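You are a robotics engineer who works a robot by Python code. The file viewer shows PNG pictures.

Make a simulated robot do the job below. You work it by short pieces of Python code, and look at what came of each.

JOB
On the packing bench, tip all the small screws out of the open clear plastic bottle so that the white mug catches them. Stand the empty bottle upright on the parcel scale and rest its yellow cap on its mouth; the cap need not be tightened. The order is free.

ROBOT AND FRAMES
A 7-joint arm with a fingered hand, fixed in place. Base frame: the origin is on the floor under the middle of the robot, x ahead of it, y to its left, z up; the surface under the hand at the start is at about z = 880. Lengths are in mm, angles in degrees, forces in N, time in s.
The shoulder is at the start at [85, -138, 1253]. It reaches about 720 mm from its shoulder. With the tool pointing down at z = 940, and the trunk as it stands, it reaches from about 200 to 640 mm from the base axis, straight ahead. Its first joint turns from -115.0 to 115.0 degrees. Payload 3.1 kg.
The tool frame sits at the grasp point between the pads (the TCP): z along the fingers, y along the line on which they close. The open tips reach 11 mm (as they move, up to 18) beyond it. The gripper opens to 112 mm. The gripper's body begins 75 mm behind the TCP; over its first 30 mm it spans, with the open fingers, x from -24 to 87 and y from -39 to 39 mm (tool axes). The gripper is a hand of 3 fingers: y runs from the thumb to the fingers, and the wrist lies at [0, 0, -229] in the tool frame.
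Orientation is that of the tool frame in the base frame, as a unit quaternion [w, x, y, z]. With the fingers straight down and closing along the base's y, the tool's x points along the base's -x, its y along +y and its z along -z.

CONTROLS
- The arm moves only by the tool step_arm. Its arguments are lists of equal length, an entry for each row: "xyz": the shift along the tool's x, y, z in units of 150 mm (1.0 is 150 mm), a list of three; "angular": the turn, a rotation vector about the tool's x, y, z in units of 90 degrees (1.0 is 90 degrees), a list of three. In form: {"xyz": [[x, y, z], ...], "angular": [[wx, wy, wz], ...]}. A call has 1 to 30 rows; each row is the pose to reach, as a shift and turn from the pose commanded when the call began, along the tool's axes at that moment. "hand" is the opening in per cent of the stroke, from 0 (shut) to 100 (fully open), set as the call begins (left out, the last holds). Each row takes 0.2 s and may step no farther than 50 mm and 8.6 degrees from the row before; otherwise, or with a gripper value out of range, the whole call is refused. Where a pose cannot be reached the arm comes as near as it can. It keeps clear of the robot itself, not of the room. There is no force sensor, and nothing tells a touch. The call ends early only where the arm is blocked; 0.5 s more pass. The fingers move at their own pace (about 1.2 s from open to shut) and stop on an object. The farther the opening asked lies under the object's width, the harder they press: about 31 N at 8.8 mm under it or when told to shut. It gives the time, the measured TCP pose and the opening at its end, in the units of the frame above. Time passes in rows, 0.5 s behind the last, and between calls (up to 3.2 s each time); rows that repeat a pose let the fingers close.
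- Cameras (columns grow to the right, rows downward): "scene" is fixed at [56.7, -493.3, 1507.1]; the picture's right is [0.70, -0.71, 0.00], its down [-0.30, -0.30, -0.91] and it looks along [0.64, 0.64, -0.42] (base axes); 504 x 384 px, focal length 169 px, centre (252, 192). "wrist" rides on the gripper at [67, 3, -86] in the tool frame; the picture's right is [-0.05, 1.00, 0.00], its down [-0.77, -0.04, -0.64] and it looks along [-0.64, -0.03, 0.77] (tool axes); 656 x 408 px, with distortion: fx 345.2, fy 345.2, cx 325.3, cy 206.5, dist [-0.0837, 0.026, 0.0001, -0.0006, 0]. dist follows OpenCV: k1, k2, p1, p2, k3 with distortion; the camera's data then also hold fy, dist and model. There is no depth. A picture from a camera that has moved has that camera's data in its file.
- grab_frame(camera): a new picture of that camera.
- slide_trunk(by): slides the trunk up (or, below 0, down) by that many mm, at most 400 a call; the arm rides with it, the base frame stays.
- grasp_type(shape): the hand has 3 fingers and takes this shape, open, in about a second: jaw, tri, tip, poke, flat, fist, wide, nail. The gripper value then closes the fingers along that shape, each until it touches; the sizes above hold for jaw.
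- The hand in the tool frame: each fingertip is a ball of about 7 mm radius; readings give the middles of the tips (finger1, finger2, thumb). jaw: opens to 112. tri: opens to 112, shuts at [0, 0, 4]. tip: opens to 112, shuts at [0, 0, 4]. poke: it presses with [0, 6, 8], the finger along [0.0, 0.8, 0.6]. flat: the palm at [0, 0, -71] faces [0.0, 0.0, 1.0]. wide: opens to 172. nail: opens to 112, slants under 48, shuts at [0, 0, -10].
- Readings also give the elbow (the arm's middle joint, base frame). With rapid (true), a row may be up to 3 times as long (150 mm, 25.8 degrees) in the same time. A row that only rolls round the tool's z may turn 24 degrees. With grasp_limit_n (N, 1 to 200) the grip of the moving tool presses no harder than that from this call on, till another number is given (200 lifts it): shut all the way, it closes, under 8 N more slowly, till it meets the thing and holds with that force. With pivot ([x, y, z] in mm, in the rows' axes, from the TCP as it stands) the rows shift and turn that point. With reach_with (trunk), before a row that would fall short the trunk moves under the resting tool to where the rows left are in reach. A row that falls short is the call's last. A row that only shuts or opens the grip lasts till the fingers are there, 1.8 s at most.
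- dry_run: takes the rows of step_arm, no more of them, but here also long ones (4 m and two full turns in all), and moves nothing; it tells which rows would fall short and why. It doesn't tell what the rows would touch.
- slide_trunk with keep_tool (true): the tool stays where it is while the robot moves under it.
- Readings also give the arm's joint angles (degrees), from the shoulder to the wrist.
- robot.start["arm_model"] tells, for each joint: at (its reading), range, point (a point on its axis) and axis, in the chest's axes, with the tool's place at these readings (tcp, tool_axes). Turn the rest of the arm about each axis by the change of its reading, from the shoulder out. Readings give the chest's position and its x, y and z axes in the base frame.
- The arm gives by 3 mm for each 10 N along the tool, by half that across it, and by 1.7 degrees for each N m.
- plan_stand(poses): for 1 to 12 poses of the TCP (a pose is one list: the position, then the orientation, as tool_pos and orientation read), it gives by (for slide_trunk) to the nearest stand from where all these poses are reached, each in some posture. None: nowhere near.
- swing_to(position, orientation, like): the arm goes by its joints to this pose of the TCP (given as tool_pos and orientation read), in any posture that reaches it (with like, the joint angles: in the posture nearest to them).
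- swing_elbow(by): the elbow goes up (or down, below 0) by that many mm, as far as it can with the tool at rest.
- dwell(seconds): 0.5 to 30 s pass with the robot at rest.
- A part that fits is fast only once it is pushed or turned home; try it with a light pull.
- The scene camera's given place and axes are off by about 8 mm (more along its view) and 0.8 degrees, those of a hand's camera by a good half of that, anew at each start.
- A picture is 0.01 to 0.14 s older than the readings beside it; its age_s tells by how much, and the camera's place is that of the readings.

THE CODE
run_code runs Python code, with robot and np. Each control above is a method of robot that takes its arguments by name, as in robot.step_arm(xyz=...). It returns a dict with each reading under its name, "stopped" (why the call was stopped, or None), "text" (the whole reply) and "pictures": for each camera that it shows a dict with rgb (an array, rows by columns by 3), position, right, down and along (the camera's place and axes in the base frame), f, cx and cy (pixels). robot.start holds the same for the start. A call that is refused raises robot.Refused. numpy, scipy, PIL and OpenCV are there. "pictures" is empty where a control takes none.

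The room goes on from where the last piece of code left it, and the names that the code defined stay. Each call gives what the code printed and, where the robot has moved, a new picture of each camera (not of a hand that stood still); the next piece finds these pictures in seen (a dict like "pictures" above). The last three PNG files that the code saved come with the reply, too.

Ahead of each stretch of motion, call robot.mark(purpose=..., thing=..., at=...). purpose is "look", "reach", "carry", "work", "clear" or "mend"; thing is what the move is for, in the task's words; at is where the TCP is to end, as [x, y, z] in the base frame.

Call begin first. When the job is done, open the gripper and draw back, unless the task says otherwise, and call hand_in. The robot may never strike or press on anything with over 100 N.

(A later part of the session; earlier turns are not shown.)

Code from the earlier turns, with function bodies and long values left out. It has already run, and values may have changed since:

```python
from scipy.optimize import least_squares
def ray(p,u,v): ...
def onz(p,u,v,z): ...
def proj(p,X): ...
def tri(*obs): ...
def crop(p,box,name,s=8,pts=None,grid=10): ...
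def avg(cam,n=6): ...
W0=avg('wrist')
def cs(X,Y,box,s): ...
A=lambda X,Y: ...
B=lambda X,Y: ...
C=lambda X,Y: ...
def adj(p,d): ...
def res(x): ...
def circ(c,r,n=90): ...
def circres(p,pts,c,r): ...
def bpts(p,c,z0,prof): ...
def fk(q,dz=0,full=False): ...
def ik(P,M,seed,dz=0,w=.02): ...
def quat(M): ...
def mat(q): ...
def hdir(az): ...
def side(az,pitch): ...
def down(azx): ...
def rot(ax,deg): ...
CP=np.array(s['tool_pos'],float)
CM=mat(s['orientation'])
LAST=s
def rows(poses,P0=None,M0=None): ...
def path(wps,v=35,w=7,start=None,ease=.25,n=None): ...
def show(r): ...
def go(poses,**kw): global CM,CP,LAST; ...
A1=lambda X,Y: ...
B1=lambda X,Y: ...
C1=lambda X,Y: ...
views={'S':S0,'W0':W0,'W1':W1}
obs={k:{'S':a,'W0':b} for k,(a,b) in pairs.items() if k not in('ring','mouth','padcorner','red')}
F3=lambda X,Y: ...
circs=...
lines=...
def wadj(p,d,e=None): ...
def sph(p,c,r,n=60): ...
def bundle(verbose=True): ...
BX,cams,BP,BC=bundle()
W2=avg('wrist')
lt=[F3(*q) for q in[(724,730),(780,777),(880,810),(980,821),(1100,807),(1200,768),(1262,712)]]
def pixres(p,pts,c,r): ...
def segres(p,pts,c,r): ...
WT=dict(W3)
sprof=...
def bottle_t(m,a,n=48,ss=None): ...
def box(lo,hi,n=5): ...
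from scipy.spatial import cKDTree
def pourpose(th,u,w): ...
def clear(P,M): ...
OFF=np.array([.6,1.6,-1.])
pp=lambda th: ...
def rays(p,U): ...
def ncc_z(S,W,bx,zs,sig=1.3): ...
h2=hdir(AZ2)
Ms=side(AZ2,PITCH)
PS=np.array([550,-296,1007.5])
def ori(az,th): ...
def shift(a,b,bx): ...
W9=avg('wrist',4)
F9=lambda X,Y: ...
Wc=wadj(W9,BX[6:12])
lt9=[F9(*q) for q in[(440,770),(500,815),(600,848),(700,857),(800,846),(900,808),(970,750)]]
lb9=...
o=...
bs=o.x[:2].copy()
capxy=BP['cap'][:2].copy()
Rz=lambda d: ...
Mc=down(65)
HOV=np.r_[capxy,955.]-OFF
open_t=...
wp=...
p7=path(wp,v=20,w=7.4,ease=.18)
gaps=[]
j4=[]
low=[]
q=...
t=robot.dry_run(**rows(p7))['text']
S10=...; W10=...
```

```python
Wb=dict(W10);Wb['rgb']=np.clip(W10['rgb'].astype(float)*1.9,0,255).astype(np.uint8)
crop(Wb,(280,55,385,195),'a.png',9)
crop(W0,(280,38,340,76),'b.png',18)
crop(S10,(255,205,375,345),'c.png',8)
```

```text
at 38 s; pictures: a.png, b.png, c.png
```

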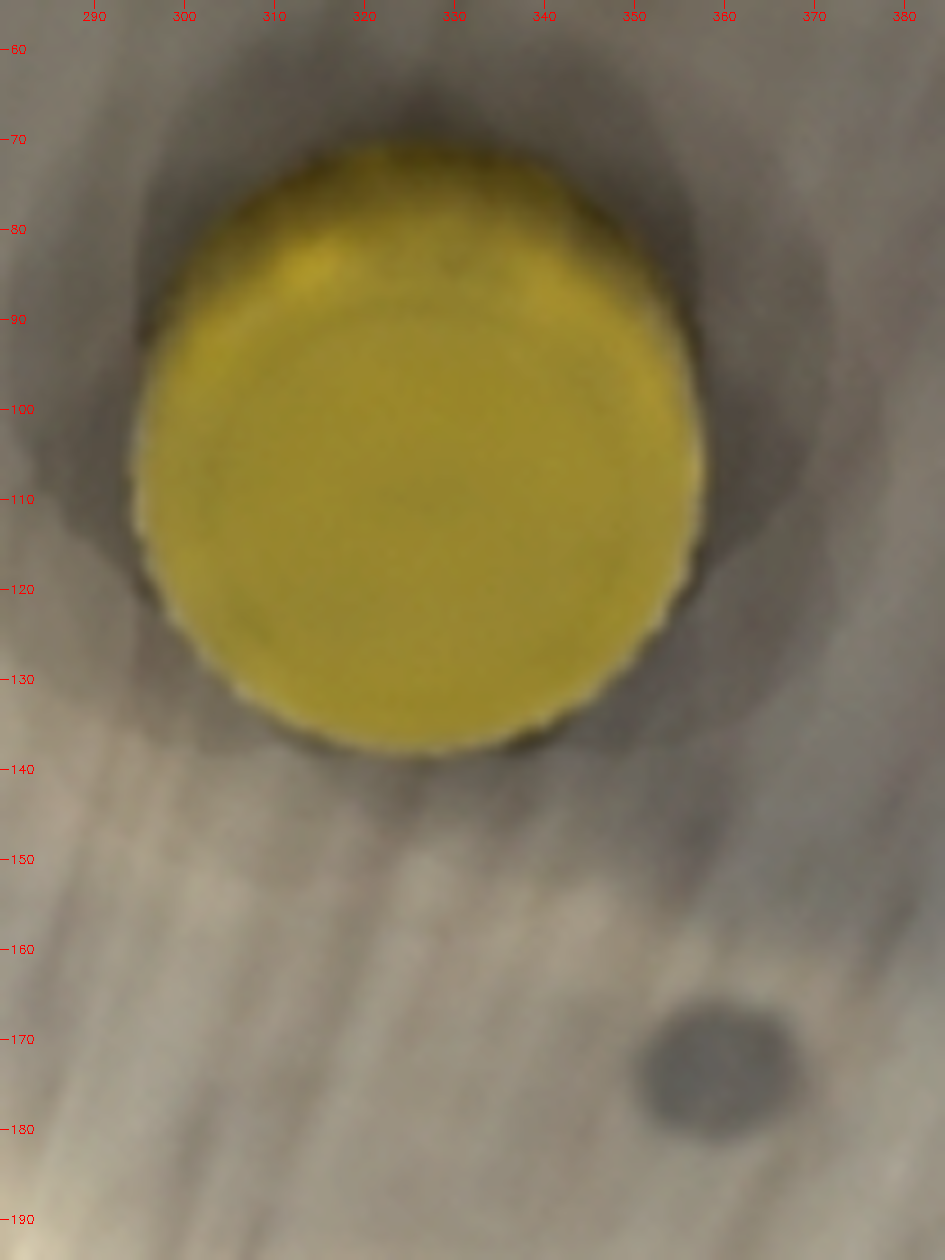

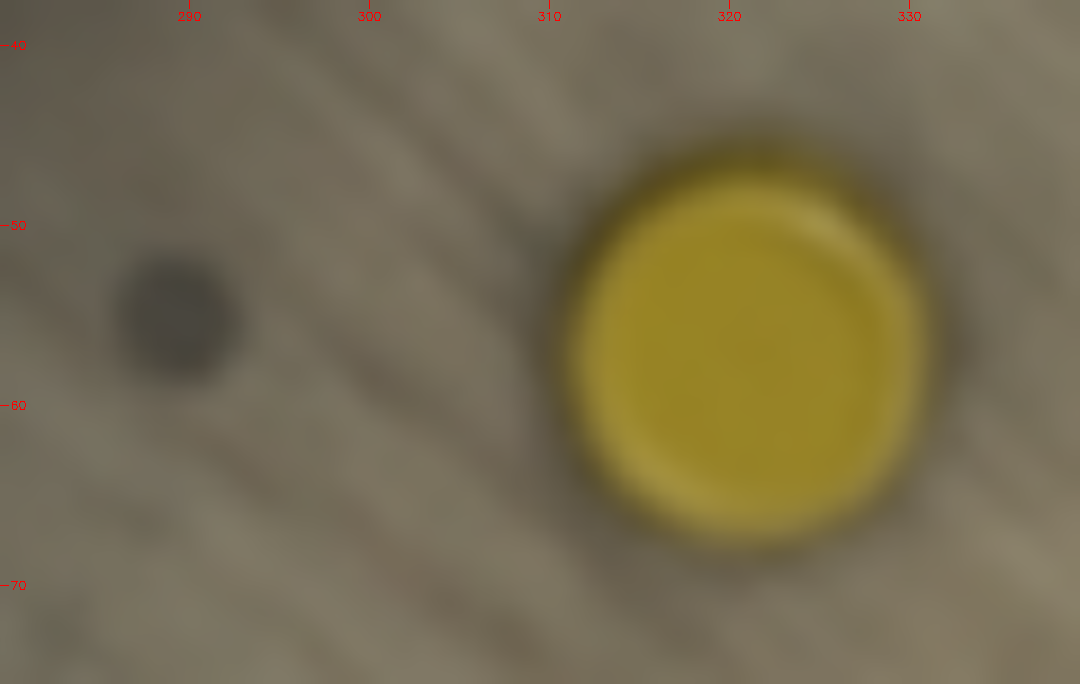

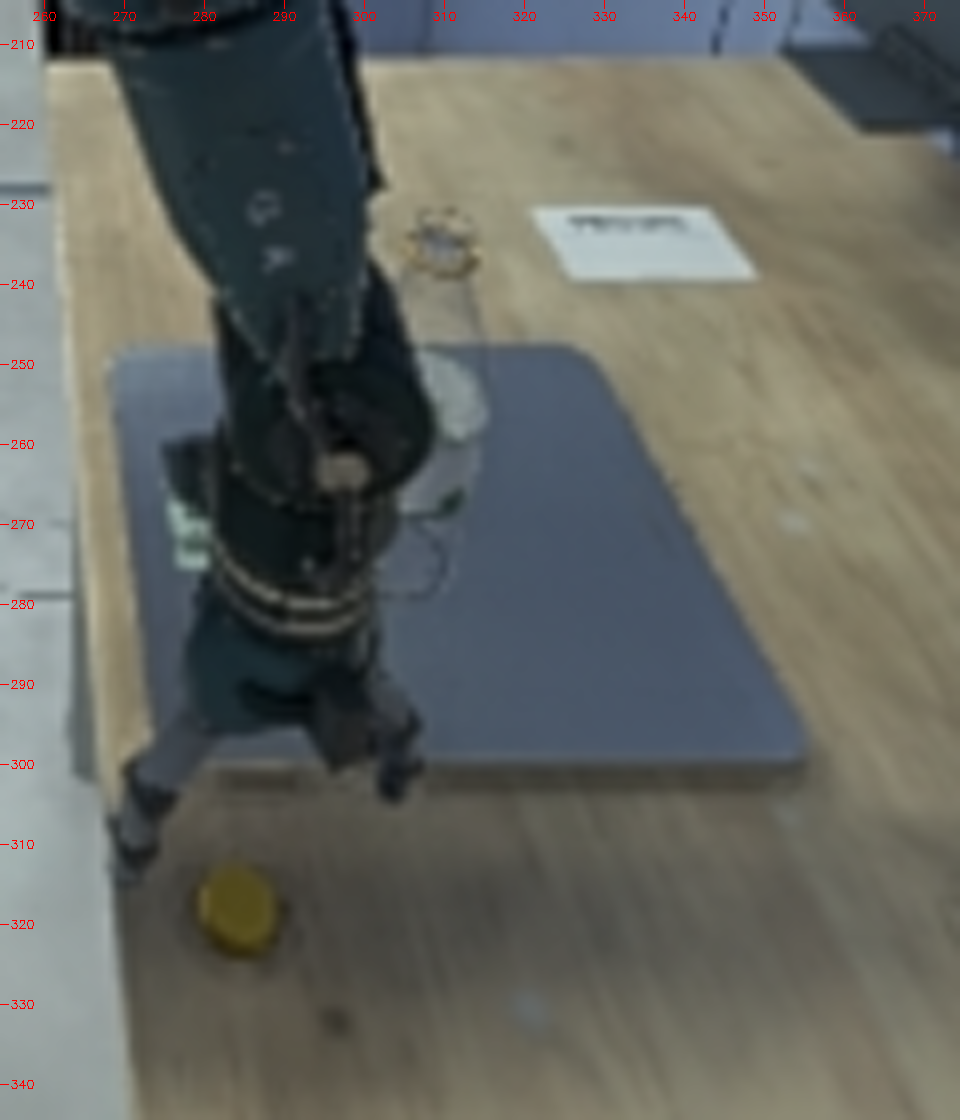

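```python
D10=lambda X,Y:cs(X,Y,(280,55),9);D0=lambda X,Y:cs(X,Y,(280,38),18)
views['W10']=W10;views['W2']=W2
obs['darkspot']['W10']=D10(717,1070);obs['darkspot']['W0']=D0(180,319)
obs['cap']['W10']=D10(419,497);obs['cap']['W0']=D0(750,362)
circs['ltop'][1]['W2']=lt
lines['right']['W10']=[F3(1100,2),F3(1500,178),F3(1900,345)]
BX,cams,BP,BC=bundle()
Wc=cams['W10'];zt=BX[12]
far=[D10(*q) for q in[(132,480),(165,610),(240,700),(330,746),(420,757),(520,738),(610,685),(680,590),(706,470)]]
near=[D10(*q) for q in[(215,225),(310,163),(430,141),(540,168),(630,235)]]
for ztt in(zt,880):
  o=least_squares(lambda x:np.r_[segres(Wc,far,[x[0],x[1],x[2]],x[3]),segres(Wc,near,[x[0],x[1],ztt],x[3])],[*capxy,889,15],diff_step=1e-4);print(o.x,o.fun)
print('darkspot',BP['darkspot'],onz(Wc,*obs['darkspot']['W10'],zt))
print('cam-derived TCP',W10['position']-mat(LAST['orientation'])@[66.8,3.7,-86.4],'cmd',CP,LAST['tool_pos'])
```

```text
cost 28.400628078431076 227
scene [-4.62  1.04  1.21  0.18  0.4   0.02] wrist [-3.7   1.08 -7.14 -0.01  0.15 -0.  ] sd [0.89 1.28 1.53 0.17 0.16 0.18]
zt zs [878.13 902.16] [2.25 3.13]
[[ 0.27 -0.03 -0.06 -0.02  0.02  0.01]
 [-0.29  0.17  0.01  0.01 -0.03 -0.01]
 [ 0.16 -0.02  0.08 -0.01 -0.01  0.04]
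 [-0.1  -0.12  0.02  0.   -0.   -0.01]]
cap [ 361.7  -330.17  889.78] T [ 433.64 -267.78  904.74]
{'mug': array([ 408.95, -616.76,  972.49,   38.1 ]), 'ltop': array([ 496.23, -472.77,  990.28,   31.95]), 'mouth': array([ 495.79, -472.09, 1091.45,   12.14])} [-45.5  757.56  44.7   75.39]
[ 361.68 -330.11  890.42   15.36] [-0.12 -0.21  0.17  0.29  0.07 -0.09 -0.18 -0.29  0.24  0.2  -0.15 -0.08 -0.02  0.19]
[ 362.03 -329.44  892.15   15.19] [-0.12 -0.21  0.17  0.29  0.07 -0.09 -0.18 -0.29  0.24  0.2  -0.15 -0.08 -0.02  0.19]
darkspot [ 358.57 -379.07  878.14] [ 358.55 -379.05  878.13]
cam-derived TCP [ 363.5  -332.62  955.04] cmd [ 362.45 -334.13  956.  ] [361.9, -333.5, 955.9]
at 38 s; pictures: none, as the robot has not moved
```

```python
OFF=np.array([.5,1.2,-.6])
GC=np.array([361.9,-329.8,890.3])-OFF
robot.mark(purpose='reach',thing='yellow cap',at=GC.tolist())
r=go(path([(GC+[0,0,25],Mc),(GC,Mc)],v=11,w=7,ease=.35),hand=43)
W11=avg('wrist',4);S11=avg('scene',6)
Wb=dict(W11);Wb['rgb']=np.clip(W11['rgb'].astype(float)*1.6,0,255).astype(np.uint8)
crop(Wb,(190,90,490,310),'a.png',5)
print('cam-derived TCP',W11['position']-mat(LAST['orientation'])@[66.8,3.7,-86.4],'cmd',CP)
```

```text
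{'t': 40.5, 'stopped': None, 'tool_pos': [362.1, -329.4, 891.1], 'orientation': [-0.002, 0.841, 0.541, -0.002], 'grip_width': 47.1, 'fingertips': [[10.6, 30.0, 5.3], [-10.5, 30.2, 3.7], [0.6, -32.3, 3.8]], 'joint angles': [44.8, 3.7, 66.2, 102.4, -0.7, 11.6, -23.2], 'chest position': [1.0, -1.9, 1273.7]}
err [0.7 1.6 0.2] [0.07 0.32 0.5 ]
cam-derived TCP [ 363.46 -328.85  890.9 ] cmd [ 361.4 -331.   890.9]
at 41 s; pictures: scene, wrist, a.png
```

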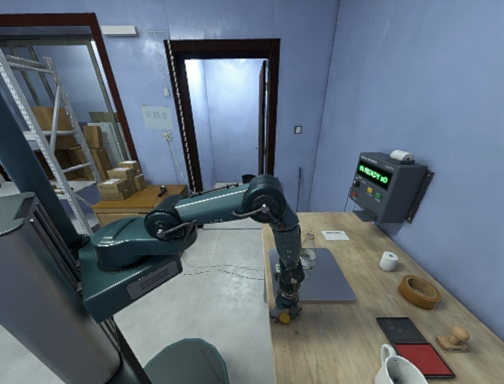

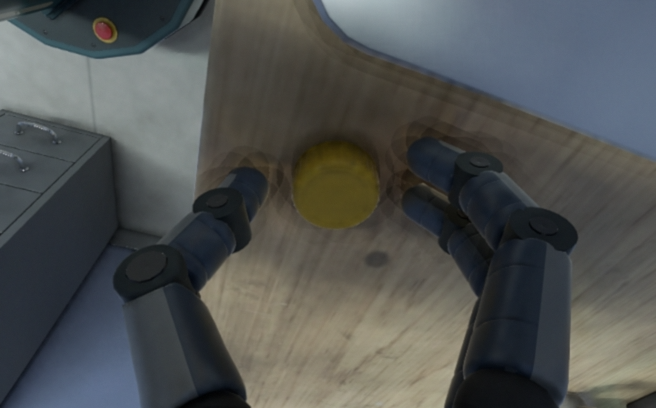

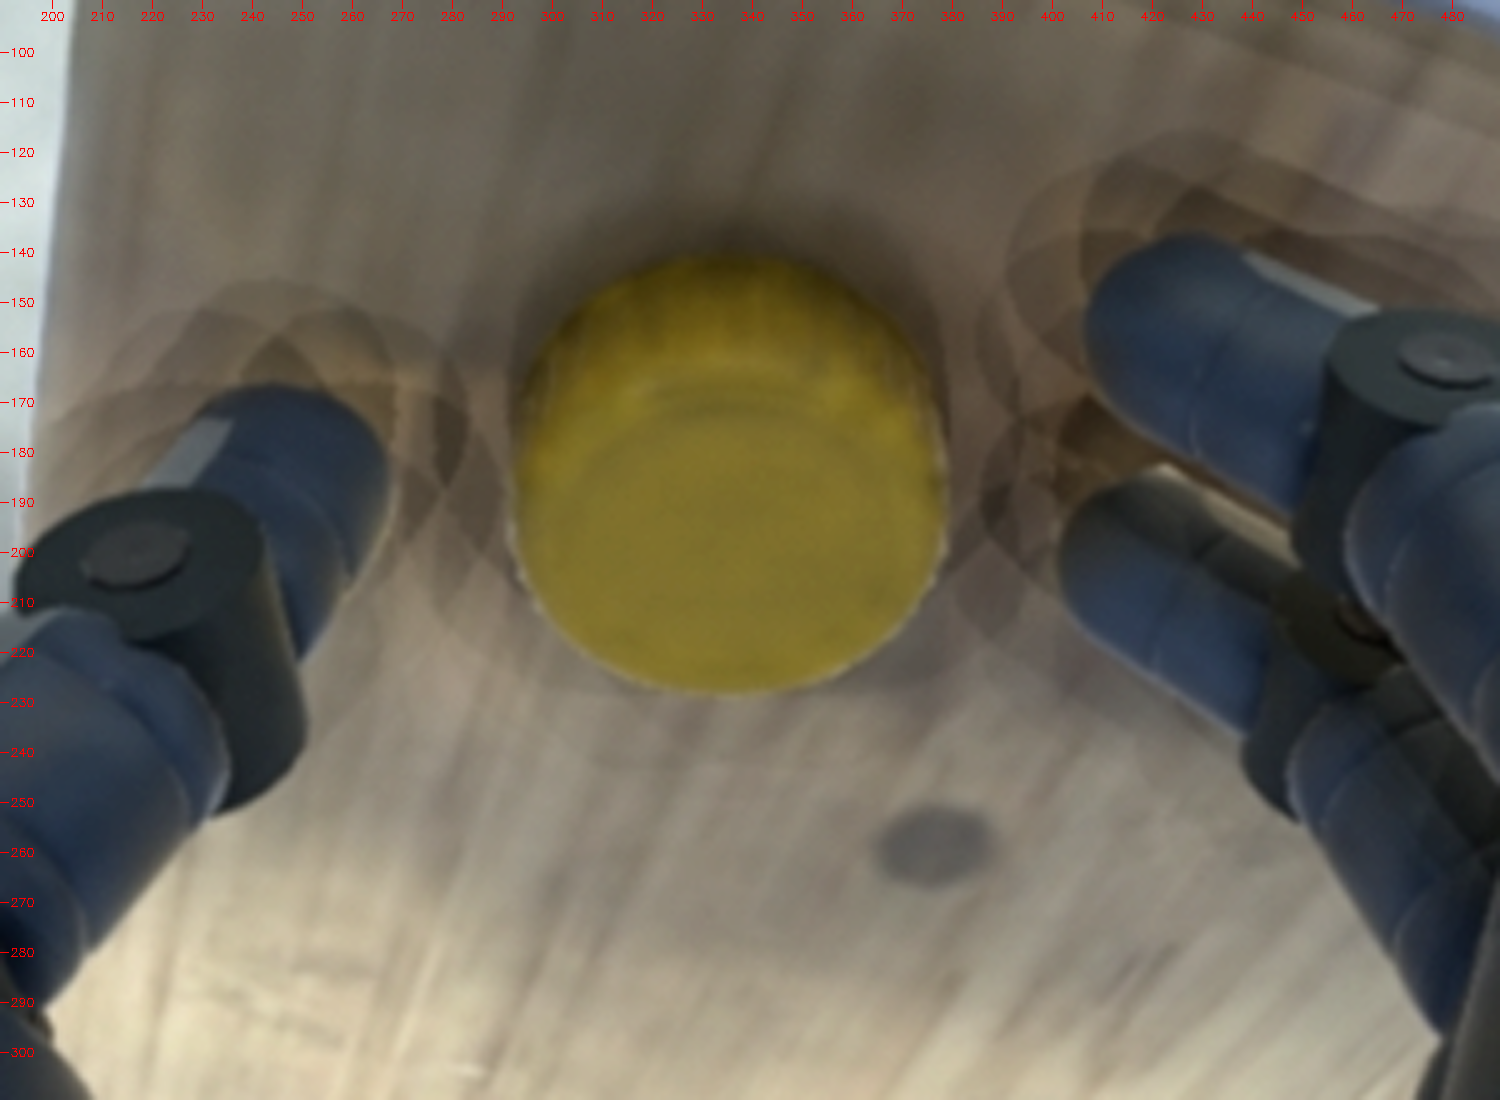

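```python
D11=lambda X,Y:cs(X,Y,(190,90),5)
views['W11']=W11
obs['darkspot']['W11']=D11(934,846);obs['cap']['W11']=D11(729,533)
lines['right']['W11']=[(400,57),(520,98.5),(650,143)][:0] or []
del lines['right']['W11']
BX,cams,BP,BC=bundle()
zt=BX[12]
far11=[D11(*q) for q in[(510,510),(530,595),(590,660),(660,688),(730,696),(810,685),(880,650),(930,590),(949,510)]]
near11=[D11(*q) for q in[(560,325),(630,272),(735,250),(830,272),(895,325)]]
o=least_squares(lambda x:np.r_[segres(cams['W10'],far,[x[0],x[1],x[2]],x[3]),segres(cams['W10'],near,[x[0],x[1],zt],x[3]),segres(cams['W11'],far11,[x[0],x[1],x[2]],x[3]),segres(cams['W11'],near11,[x[0],x[1],zt],x[3])],[*capxy,889,15],diff_step=1e-4);print(o.x,o.fun)
WTc=wadj(WT,BX[6:12]);print(WTc['position'])
Wb.update({k:WTc[k] for k in('position','right','down','along')})
crop(Wb,(190,90,490,310),'a.png',5,np.vstack([sph(WTc,c,7) for c in [[10.3,30.3,4.2],[-10.3,30.3,4.2],[0,-31.8,3.4]]]))
Mr=mat(LAST['orientation']);T11=W11['position']-Mr@[66.8,3.7,-86.4];print('cap top in tool',Mr.T@(o.x[:3]-T11),'table in tool',T11[2]-zt)
```

```text
cost 29.281260163334807 237
scene [-4.46  1.13  0.92  0.17  0.38 -0.02] wrist [-3.85  1.12 -6.71 -0.01  0.14  0.02] sd [0.91 1.3  1.44 0.17 0.16 0.18]
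zt zs [877.75 901.91] [2.04 2.91]
[[ 0.25 -0.06 -0.05 -0.02  0.01 -0.  ]
 [-0.21  0.18  0.01  0.01 -0.02 -0.  ]
 [ 0.73 -0.12  0.01 -0.01 -0.06  0.06]
 [-0.07 -0.12 -0.    0.   -0.   -0.01]
 [-0.49  0.11  0.1  -0.    0.03 -0.02]]
cap [ 362.18 -330.45  889.57] T [ 434.09 -268.09  904.49]
{'mug': array([ 409.11, -616.95,  972.45,   38.07]), 'ltop': array([ 496.3 , -473.  ,  990.36,   31.93]), 'mouth': array([ 495.95, -472.39, 1091.36,   12.14])} [-45.53 758.1   44.66  75.86]
[ 362.15 -330.52  889.61   15.28] [ 0.3   0.29  0.68  0.77  0.51  0.29  0.1  -0.13  0.26  0.57  0.18  0.19  0.17  0.29 -0.78 -0.83 -0.07 -0.27 -0.25  0.15  0.19 -0.51 -0.65 -0.35  0.03  0.32
  0.29 -0.38]
[ 70.37   0.03 -92.3 ]
cap top in tool [-2.06 -0.49  1.29] table in tool 13.1500337468907
at 41 s; pictures: a.png
```

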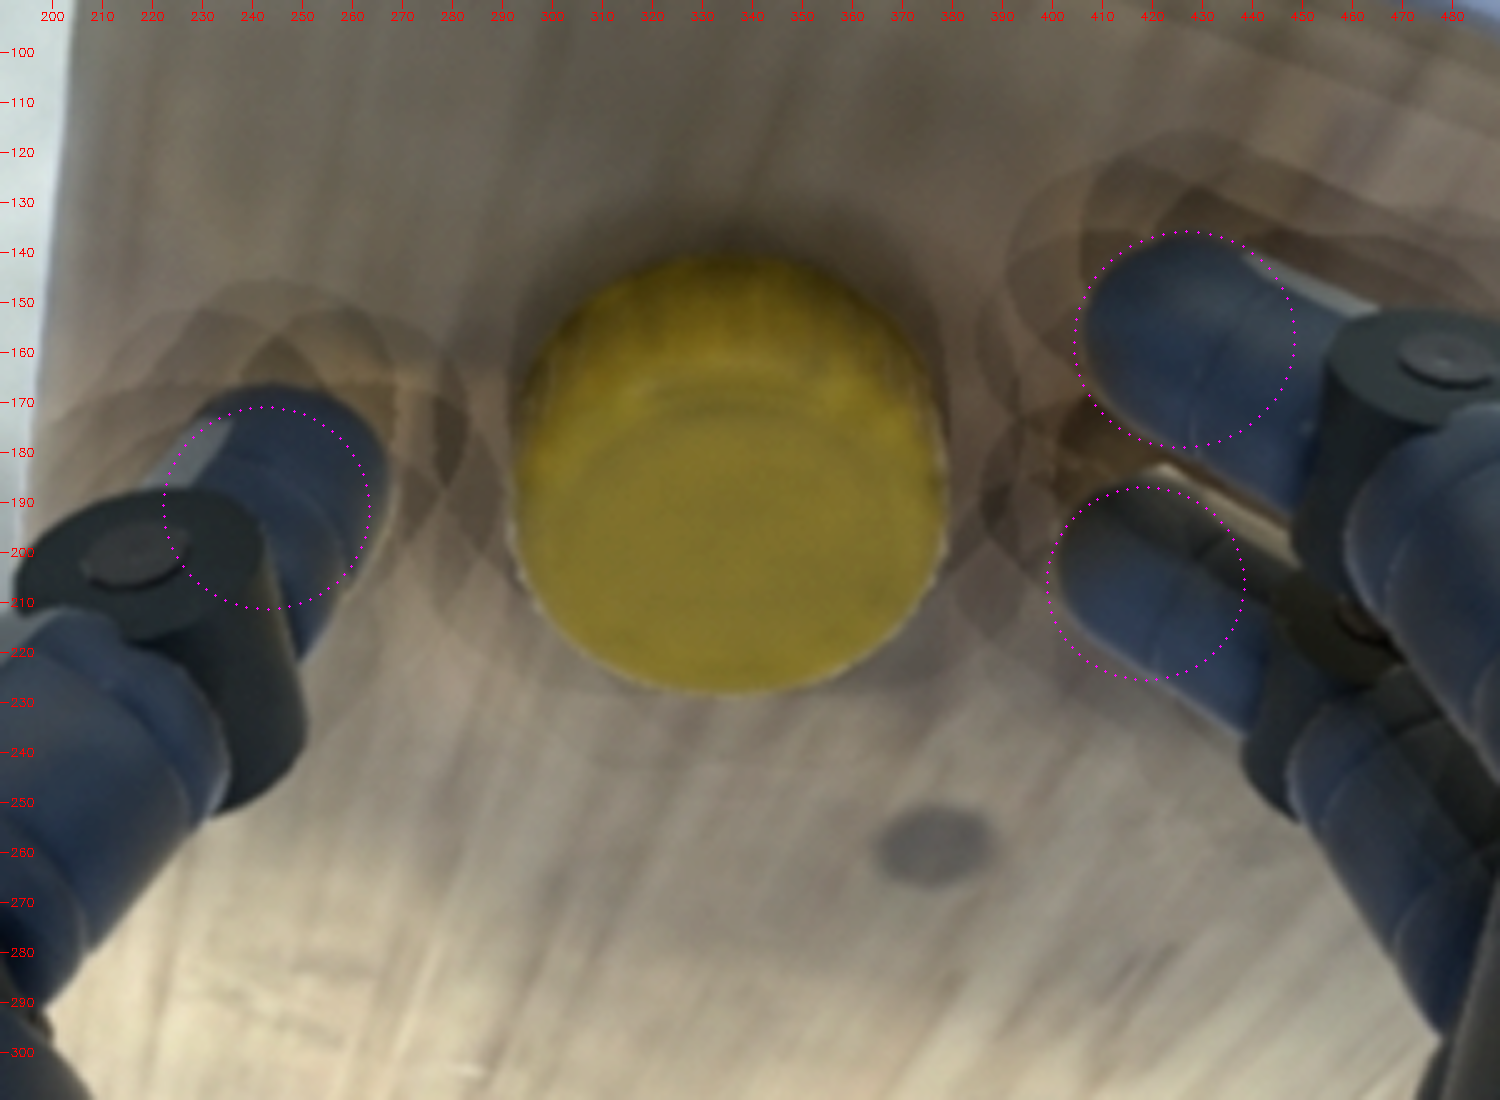

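```python
GC2=CP+CM@[-1.3,-.5,1.0]
robot.mark(purpose='reach',thing='yellow cap',at=GC2.tolist())
r=go([(GC2,Mc)]*4,hand=0,grasp_limit_n=8)
W12=avg('wrist',4)
print(robot.dry_run(**rows([(CP,CM)]))['text'])
Wb=dict(W12);Wb['rgb']=np.clip(W12['rgb'].astype(float)*1.6,0,255).astype(np.uint8)
crop(Wb,(190,90,490,310),'a.png',5)
```

```text
{'t': 41.8, 'stopped': None, 'tool_pos': [360.5, -329.2, 892.6], 'orientation': [-0.001, 0.842, 0.54, -0.002], 'grip_width': 23.7, 'fingertips': [[9.9, 21.2, 5.5], [-9.9, 23.4, 4.8], [0.4, -18.8, 3.9]], 'joint angles': [45.0, 3.8, 66.1, 102.4, -0.8, 11.6, -23.4], 'chest position': [0.6, -0.2, 1273.4]}
err [0.1  2.77 2.7 ] [-0.03  0.25  0.35]
every row is in reach
fingertips at the last pose, as now bent (base frame): [[383.0, -330.0, 885.0], [377.0, -349.0, 885.0], [343.0, -323.0, 886.0]]
at 42 s; pictures: scene, wrist, a.png
```

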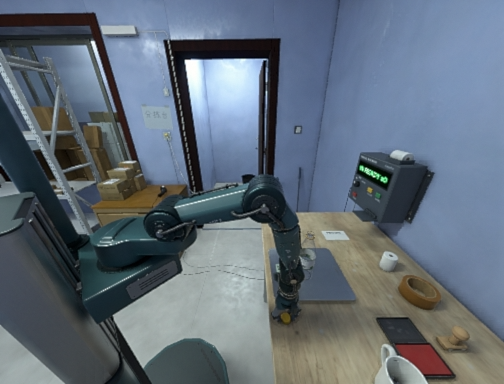

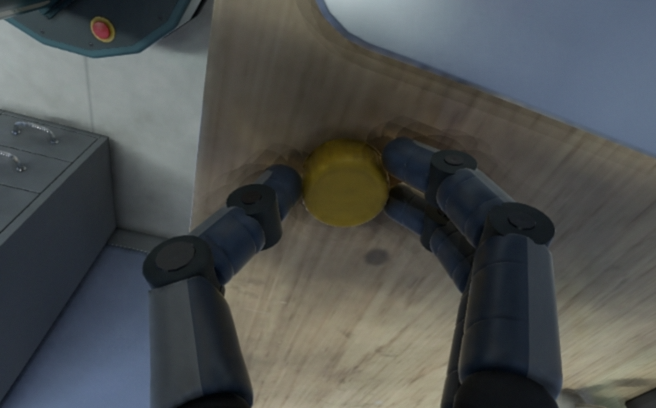

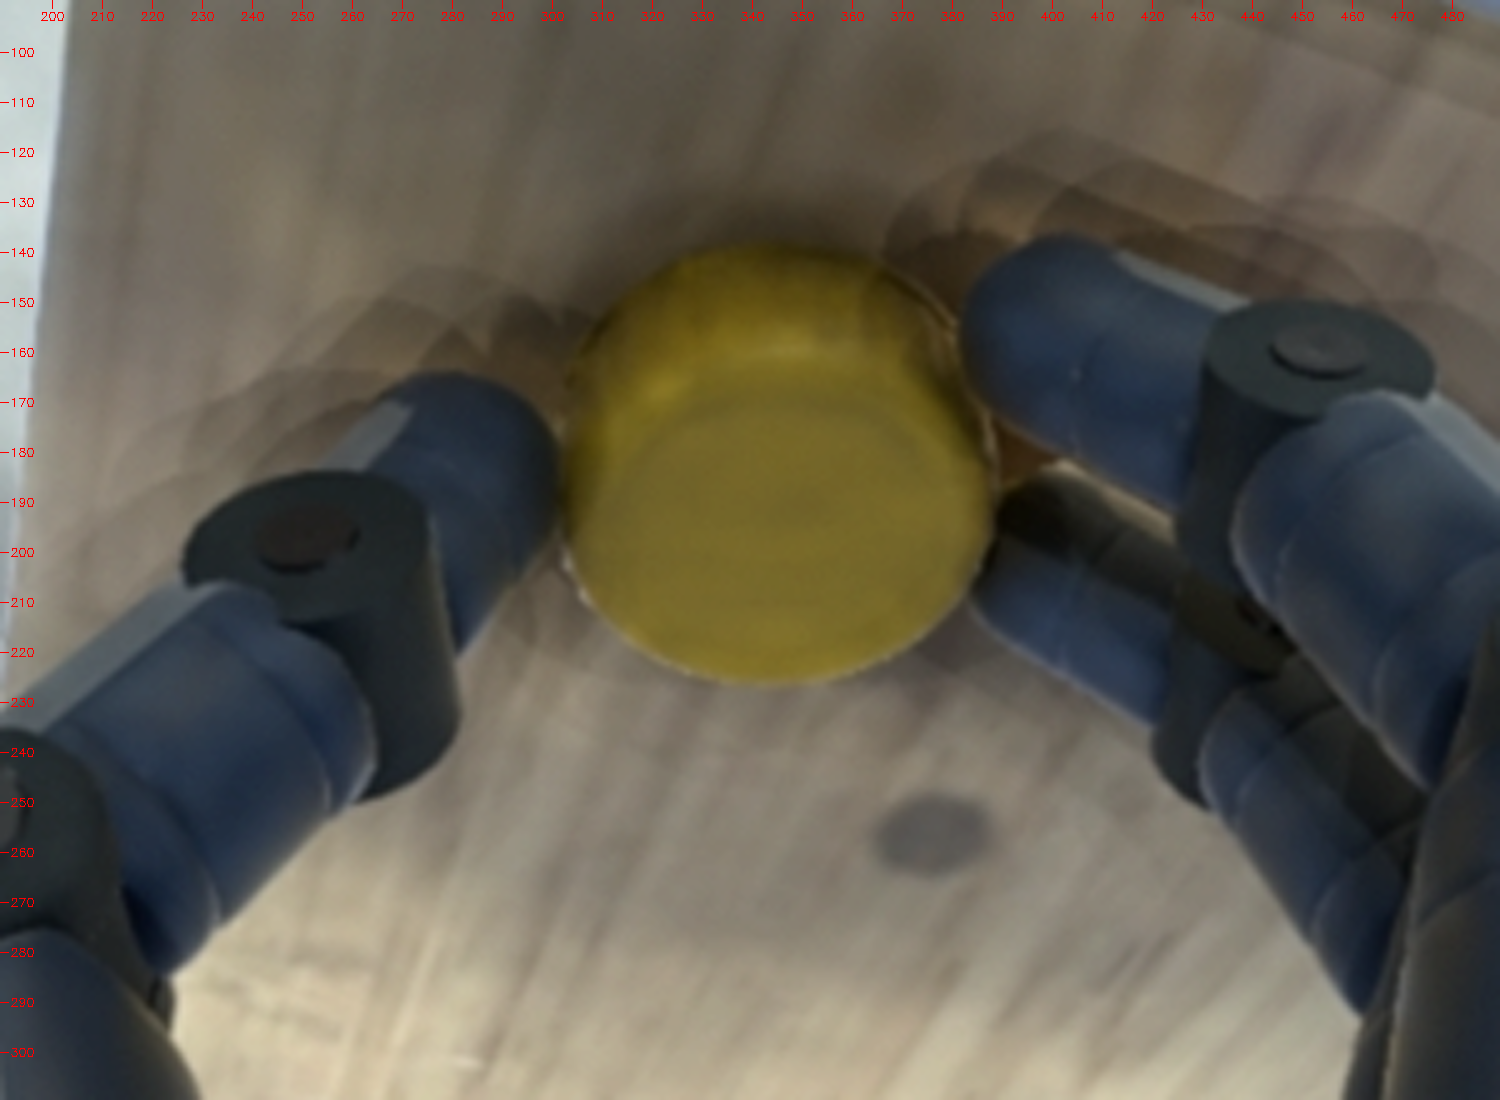

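```python
Wc=wadj(W9,BX[6:12])
o=least_squares(lambda x:np.r_[segres(Wc,lt9,[x[0],x[1],x[2]],31.9),segres(Wc,lb9,[x[0],x[1],x[3]],31.9)],[548,-295,1015,967],diff_step=1e-4);print(o.x)
bs=o.x[:2].copy();zm=o.x[2]+BC['mouth'][2]-BC['ltop'][2];print('mouth',bs,zm)
cap_t=np.array([0,3.0,12.5])
OFF=np.array([.8,1.8,-.2])
HB=np.r_[bs,zm+32]-Mc@cap_t-OFF
wp=[(CP+[0,0,35],Mc),(np.array([395,-324,1050.]),Mc),(np.array([470,-310,1155.]),Mc),(HB,Mc)]
p8=path(wp,v=28,w=7,ease=.25);print(len(p8),HB)
cl_t=np.vstack([box([-10,-60,-75],[10,-10,12]),box([-20,10,-75],[20,62,12]),box([45,-22,-115],[92,28,-62])])
bw=np.vstack([circ([bs[0],bs[1],zm-s_],np.interp(s_,*sprof.T),36) for s_ in np.arange(0,212,4)]);KB=cKDTree(bw)
q=np.array(LAST['joint angles']);g=[]
for P,M in p8:
    q,e=ik(P,M,q,0,.05);g.append(round(KB.query(P+OFF+cl_t@M.T)[0].min()));print(P,q,round(e,1),g[-1])
t=robot.dry_run(**rows(p8))['text'];print(t)
if t.startswith('every') and min(g)>=25:
    robot.mark(purpose='carry',thing='yellow cap, onto the mouth of the bottle',at=(HB-[0,0,40]).tolist())
    r=go(p8)
    W13=avg('wrist',6);S13=avg('scene',6)
    crop(W13,(230,40,450,260),'a.png',6)
    crop(S13,(270,195,350,290),'b.png',11)
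```

```text
[ 548.4  -294.66 1014.72  966.01]
mouth [ 548.4  -294.66] 1115.7173956172217
18 [ 544.89 -295.19 1160.42]
[ 360.4  -331.97  893.  ] [ 45.17   3.71  66.12 102.36   0.19  11.55 -24.06] 0.0 96
[ 360.4  -331.97  902.29] [ 45.15   3.75  64.02 103.79   0.18  12.22 -24.07] 0.0 96
[ 360.4  -331.97  917.78] [ 45.11   3.8   60.54 105.96   0.16  13.53 -24.07] 0.0 96
[ 361.09 -331.8   939.44] [ 45.     3.84  55.77 108.47   0.14  15.79 -23.98] 0.0 96
[ 365.47 -330.75  966.15] [ 44.56   3.75  50.21 110.32   0.12  19.5  -23.42] 0.0 92
[ 372.98 -328.97  992.93] [ 43.84   3.54  45.08 110.88   0.1   24.06 -22.47] 0.0 85
[ 382.42 -326.79 1019.07] [ 42.99   3.25  40.6  110.27   0.08  29.16 -21.32] 0.0 76
[ 392.85 -324.46 1044.82] [ 42.1    2.92  36.76 108.65   0.07  34.62 -20.08] 0.0 65
[ 403.71 -322.23 1070.41] [ 41.22   2.58  33.55 106.13   0.06  40.35 -18.84] 0.0 58
[ 415.61 -319.99 1095.52] [ 40.31   2.2   31.17 102.56   0.06  46.3  -17.54] 0.0 55
[ 429.39 -317.49 1119.61] [ 39.3    1.77  29.83  97.8    0.05  52.39 -16.1 ] 0.0 45
[ 446.52 -314.38 1141.32] [ 38.1    1.26  29.94  91.58   0.05  58.51 -14.38] 0.0 35
[ 469.93 -310.01 1154.99] [ 36.53   0.62  32.48  83.62   0.05  63.93 -12.17] 0.0 30
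[ 496.34 -304.86 1158.25] [34.83 -0.01 37.03 74.89  0.05 68.1  -9.84] 0.0 30
[ 517.55 -300.65 1159.73] [33.52 -0.44 41.36 66.81  0.05 71.84 -8.1 ] 0.0 32
[ 532.73 -297.62 1160.28] [32.6  -0.69 44.97 60.12  0.05 74.93 -6.92] 0.0 32
[ 541.85 -295.8  1160.41] [32.05 -0.81 47.43 55.54  0.05 77.04 -6.24] 0.0 33
[ 544.89 -295.19 1160.42] [31.86 -0.85 48.32 53.88  0.05 77.81 -6.02] 0.0 33
every row is in reach
fingertips at the last pose, as now bent (base frame): [[568.0, -293.0, 1155.0], [562.0, -312.0, 1155.0], [528.0, -286.0, 1156.0]]
{'t': 46.5, 'stopped': None, 'tool_pos': [545.6, -294.3, 1160.2], 'orientation': [-0.003, 0.842, 0.539, -0.001], 'grip_width': 24.1, 'fingertips': [[9.8, 19.3, 3.8], [-9.9, 21.9, 3.5], [0.1, -17.6, 2.4]], 'joint angles': [31.5, -0.2, 47.8, 54.5, -0.1, 77.9, -6.6], 'chest position': [2.5, -0.8, 1272.4]}
err [ 0.71  0.89 -0.22] [0.23 0.28 0.25]
at 47 s; pictures: scene, wrist, a.png, b.png
```

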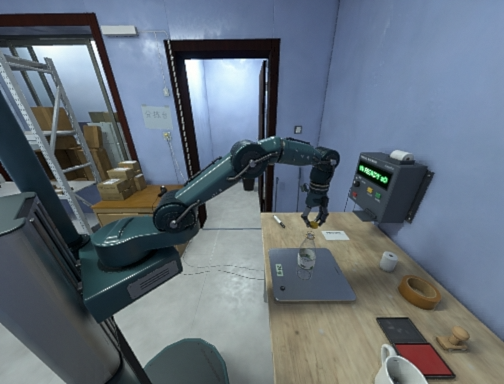

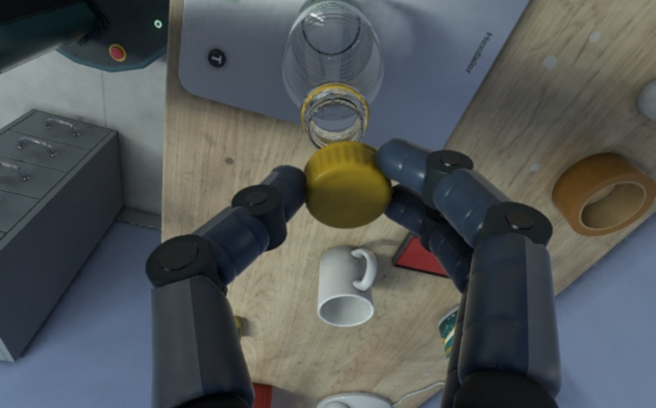

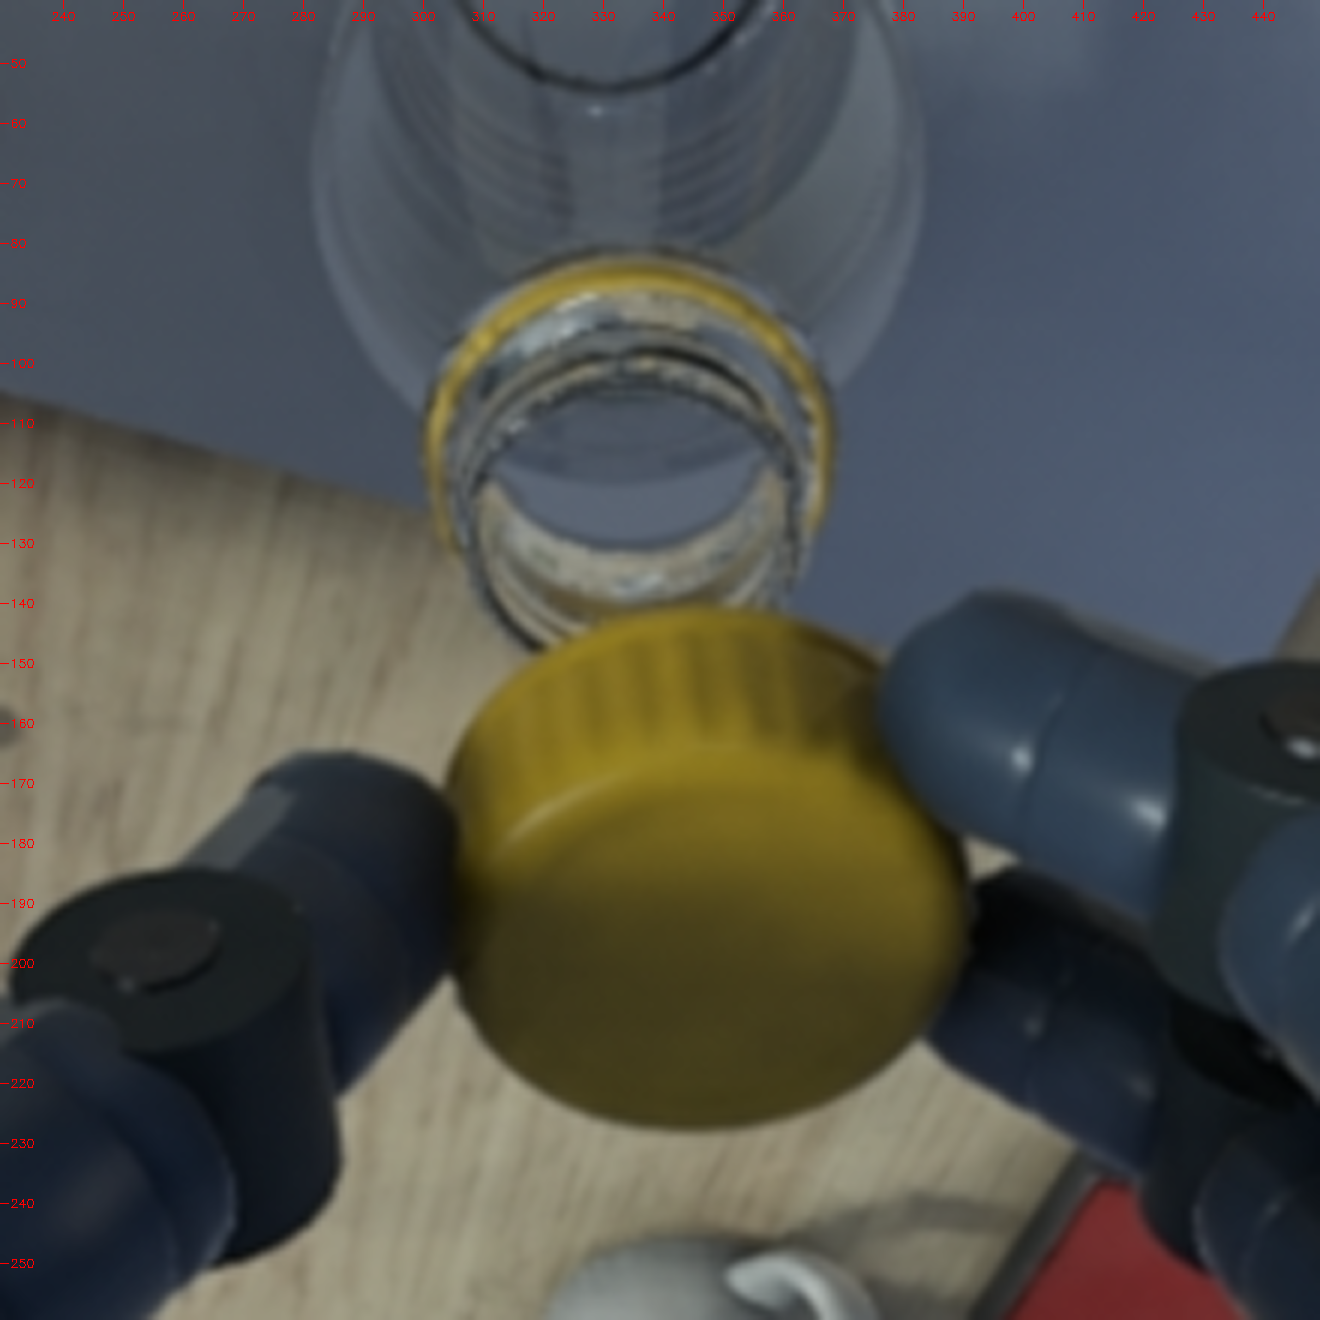

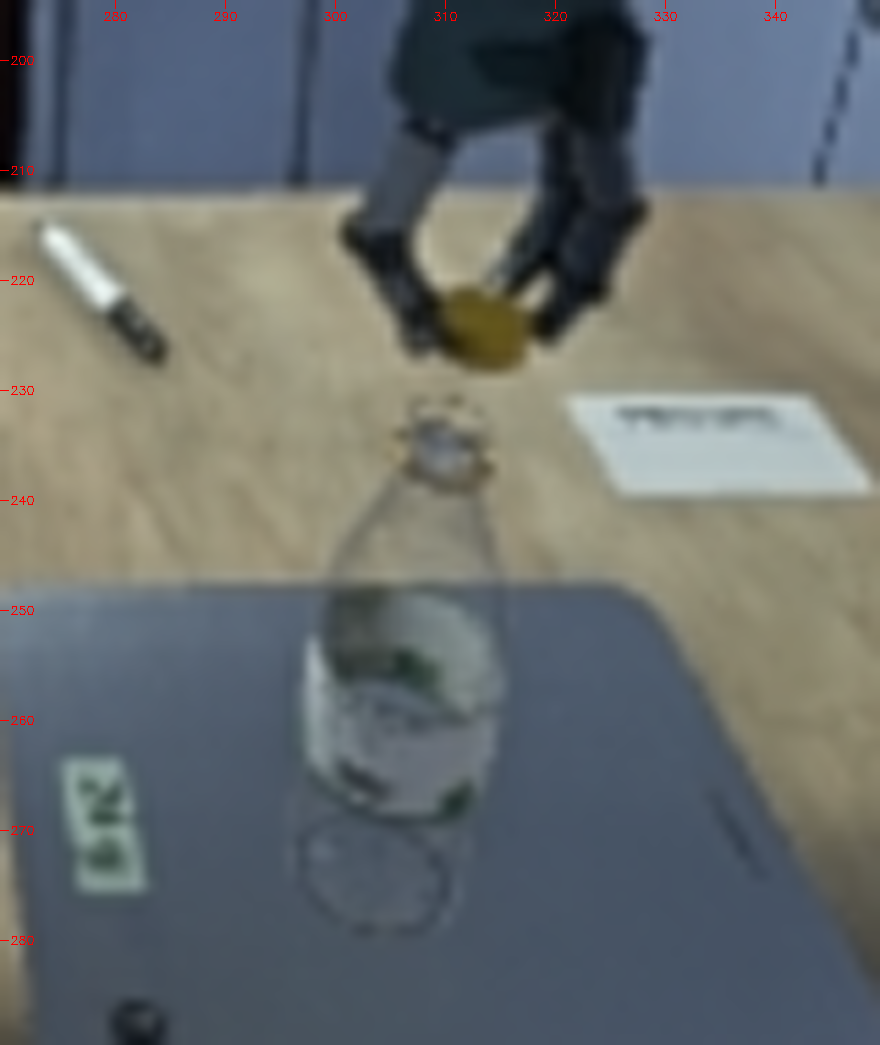

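```python
def enh(p,g=1.0,gam=.7):
    q=dict(p);q['rgb']=np.clip(255*(p['rgb']/255.*g)**gam,0,255).astype(np.uint8);return q
W13=avg('wrist',12)
crop(enh(W13,1.5,.9),(292,130,402,238),'a.png',12)
crop(enh(W13,1.4,.9),(285,72,385,160),'b.png',13)
crop(enh(W13,1.3,.9),(170,0,430,180),'c.png',6)
```

```text
at 47 s; pictures: a.png, b.png, c.png
```

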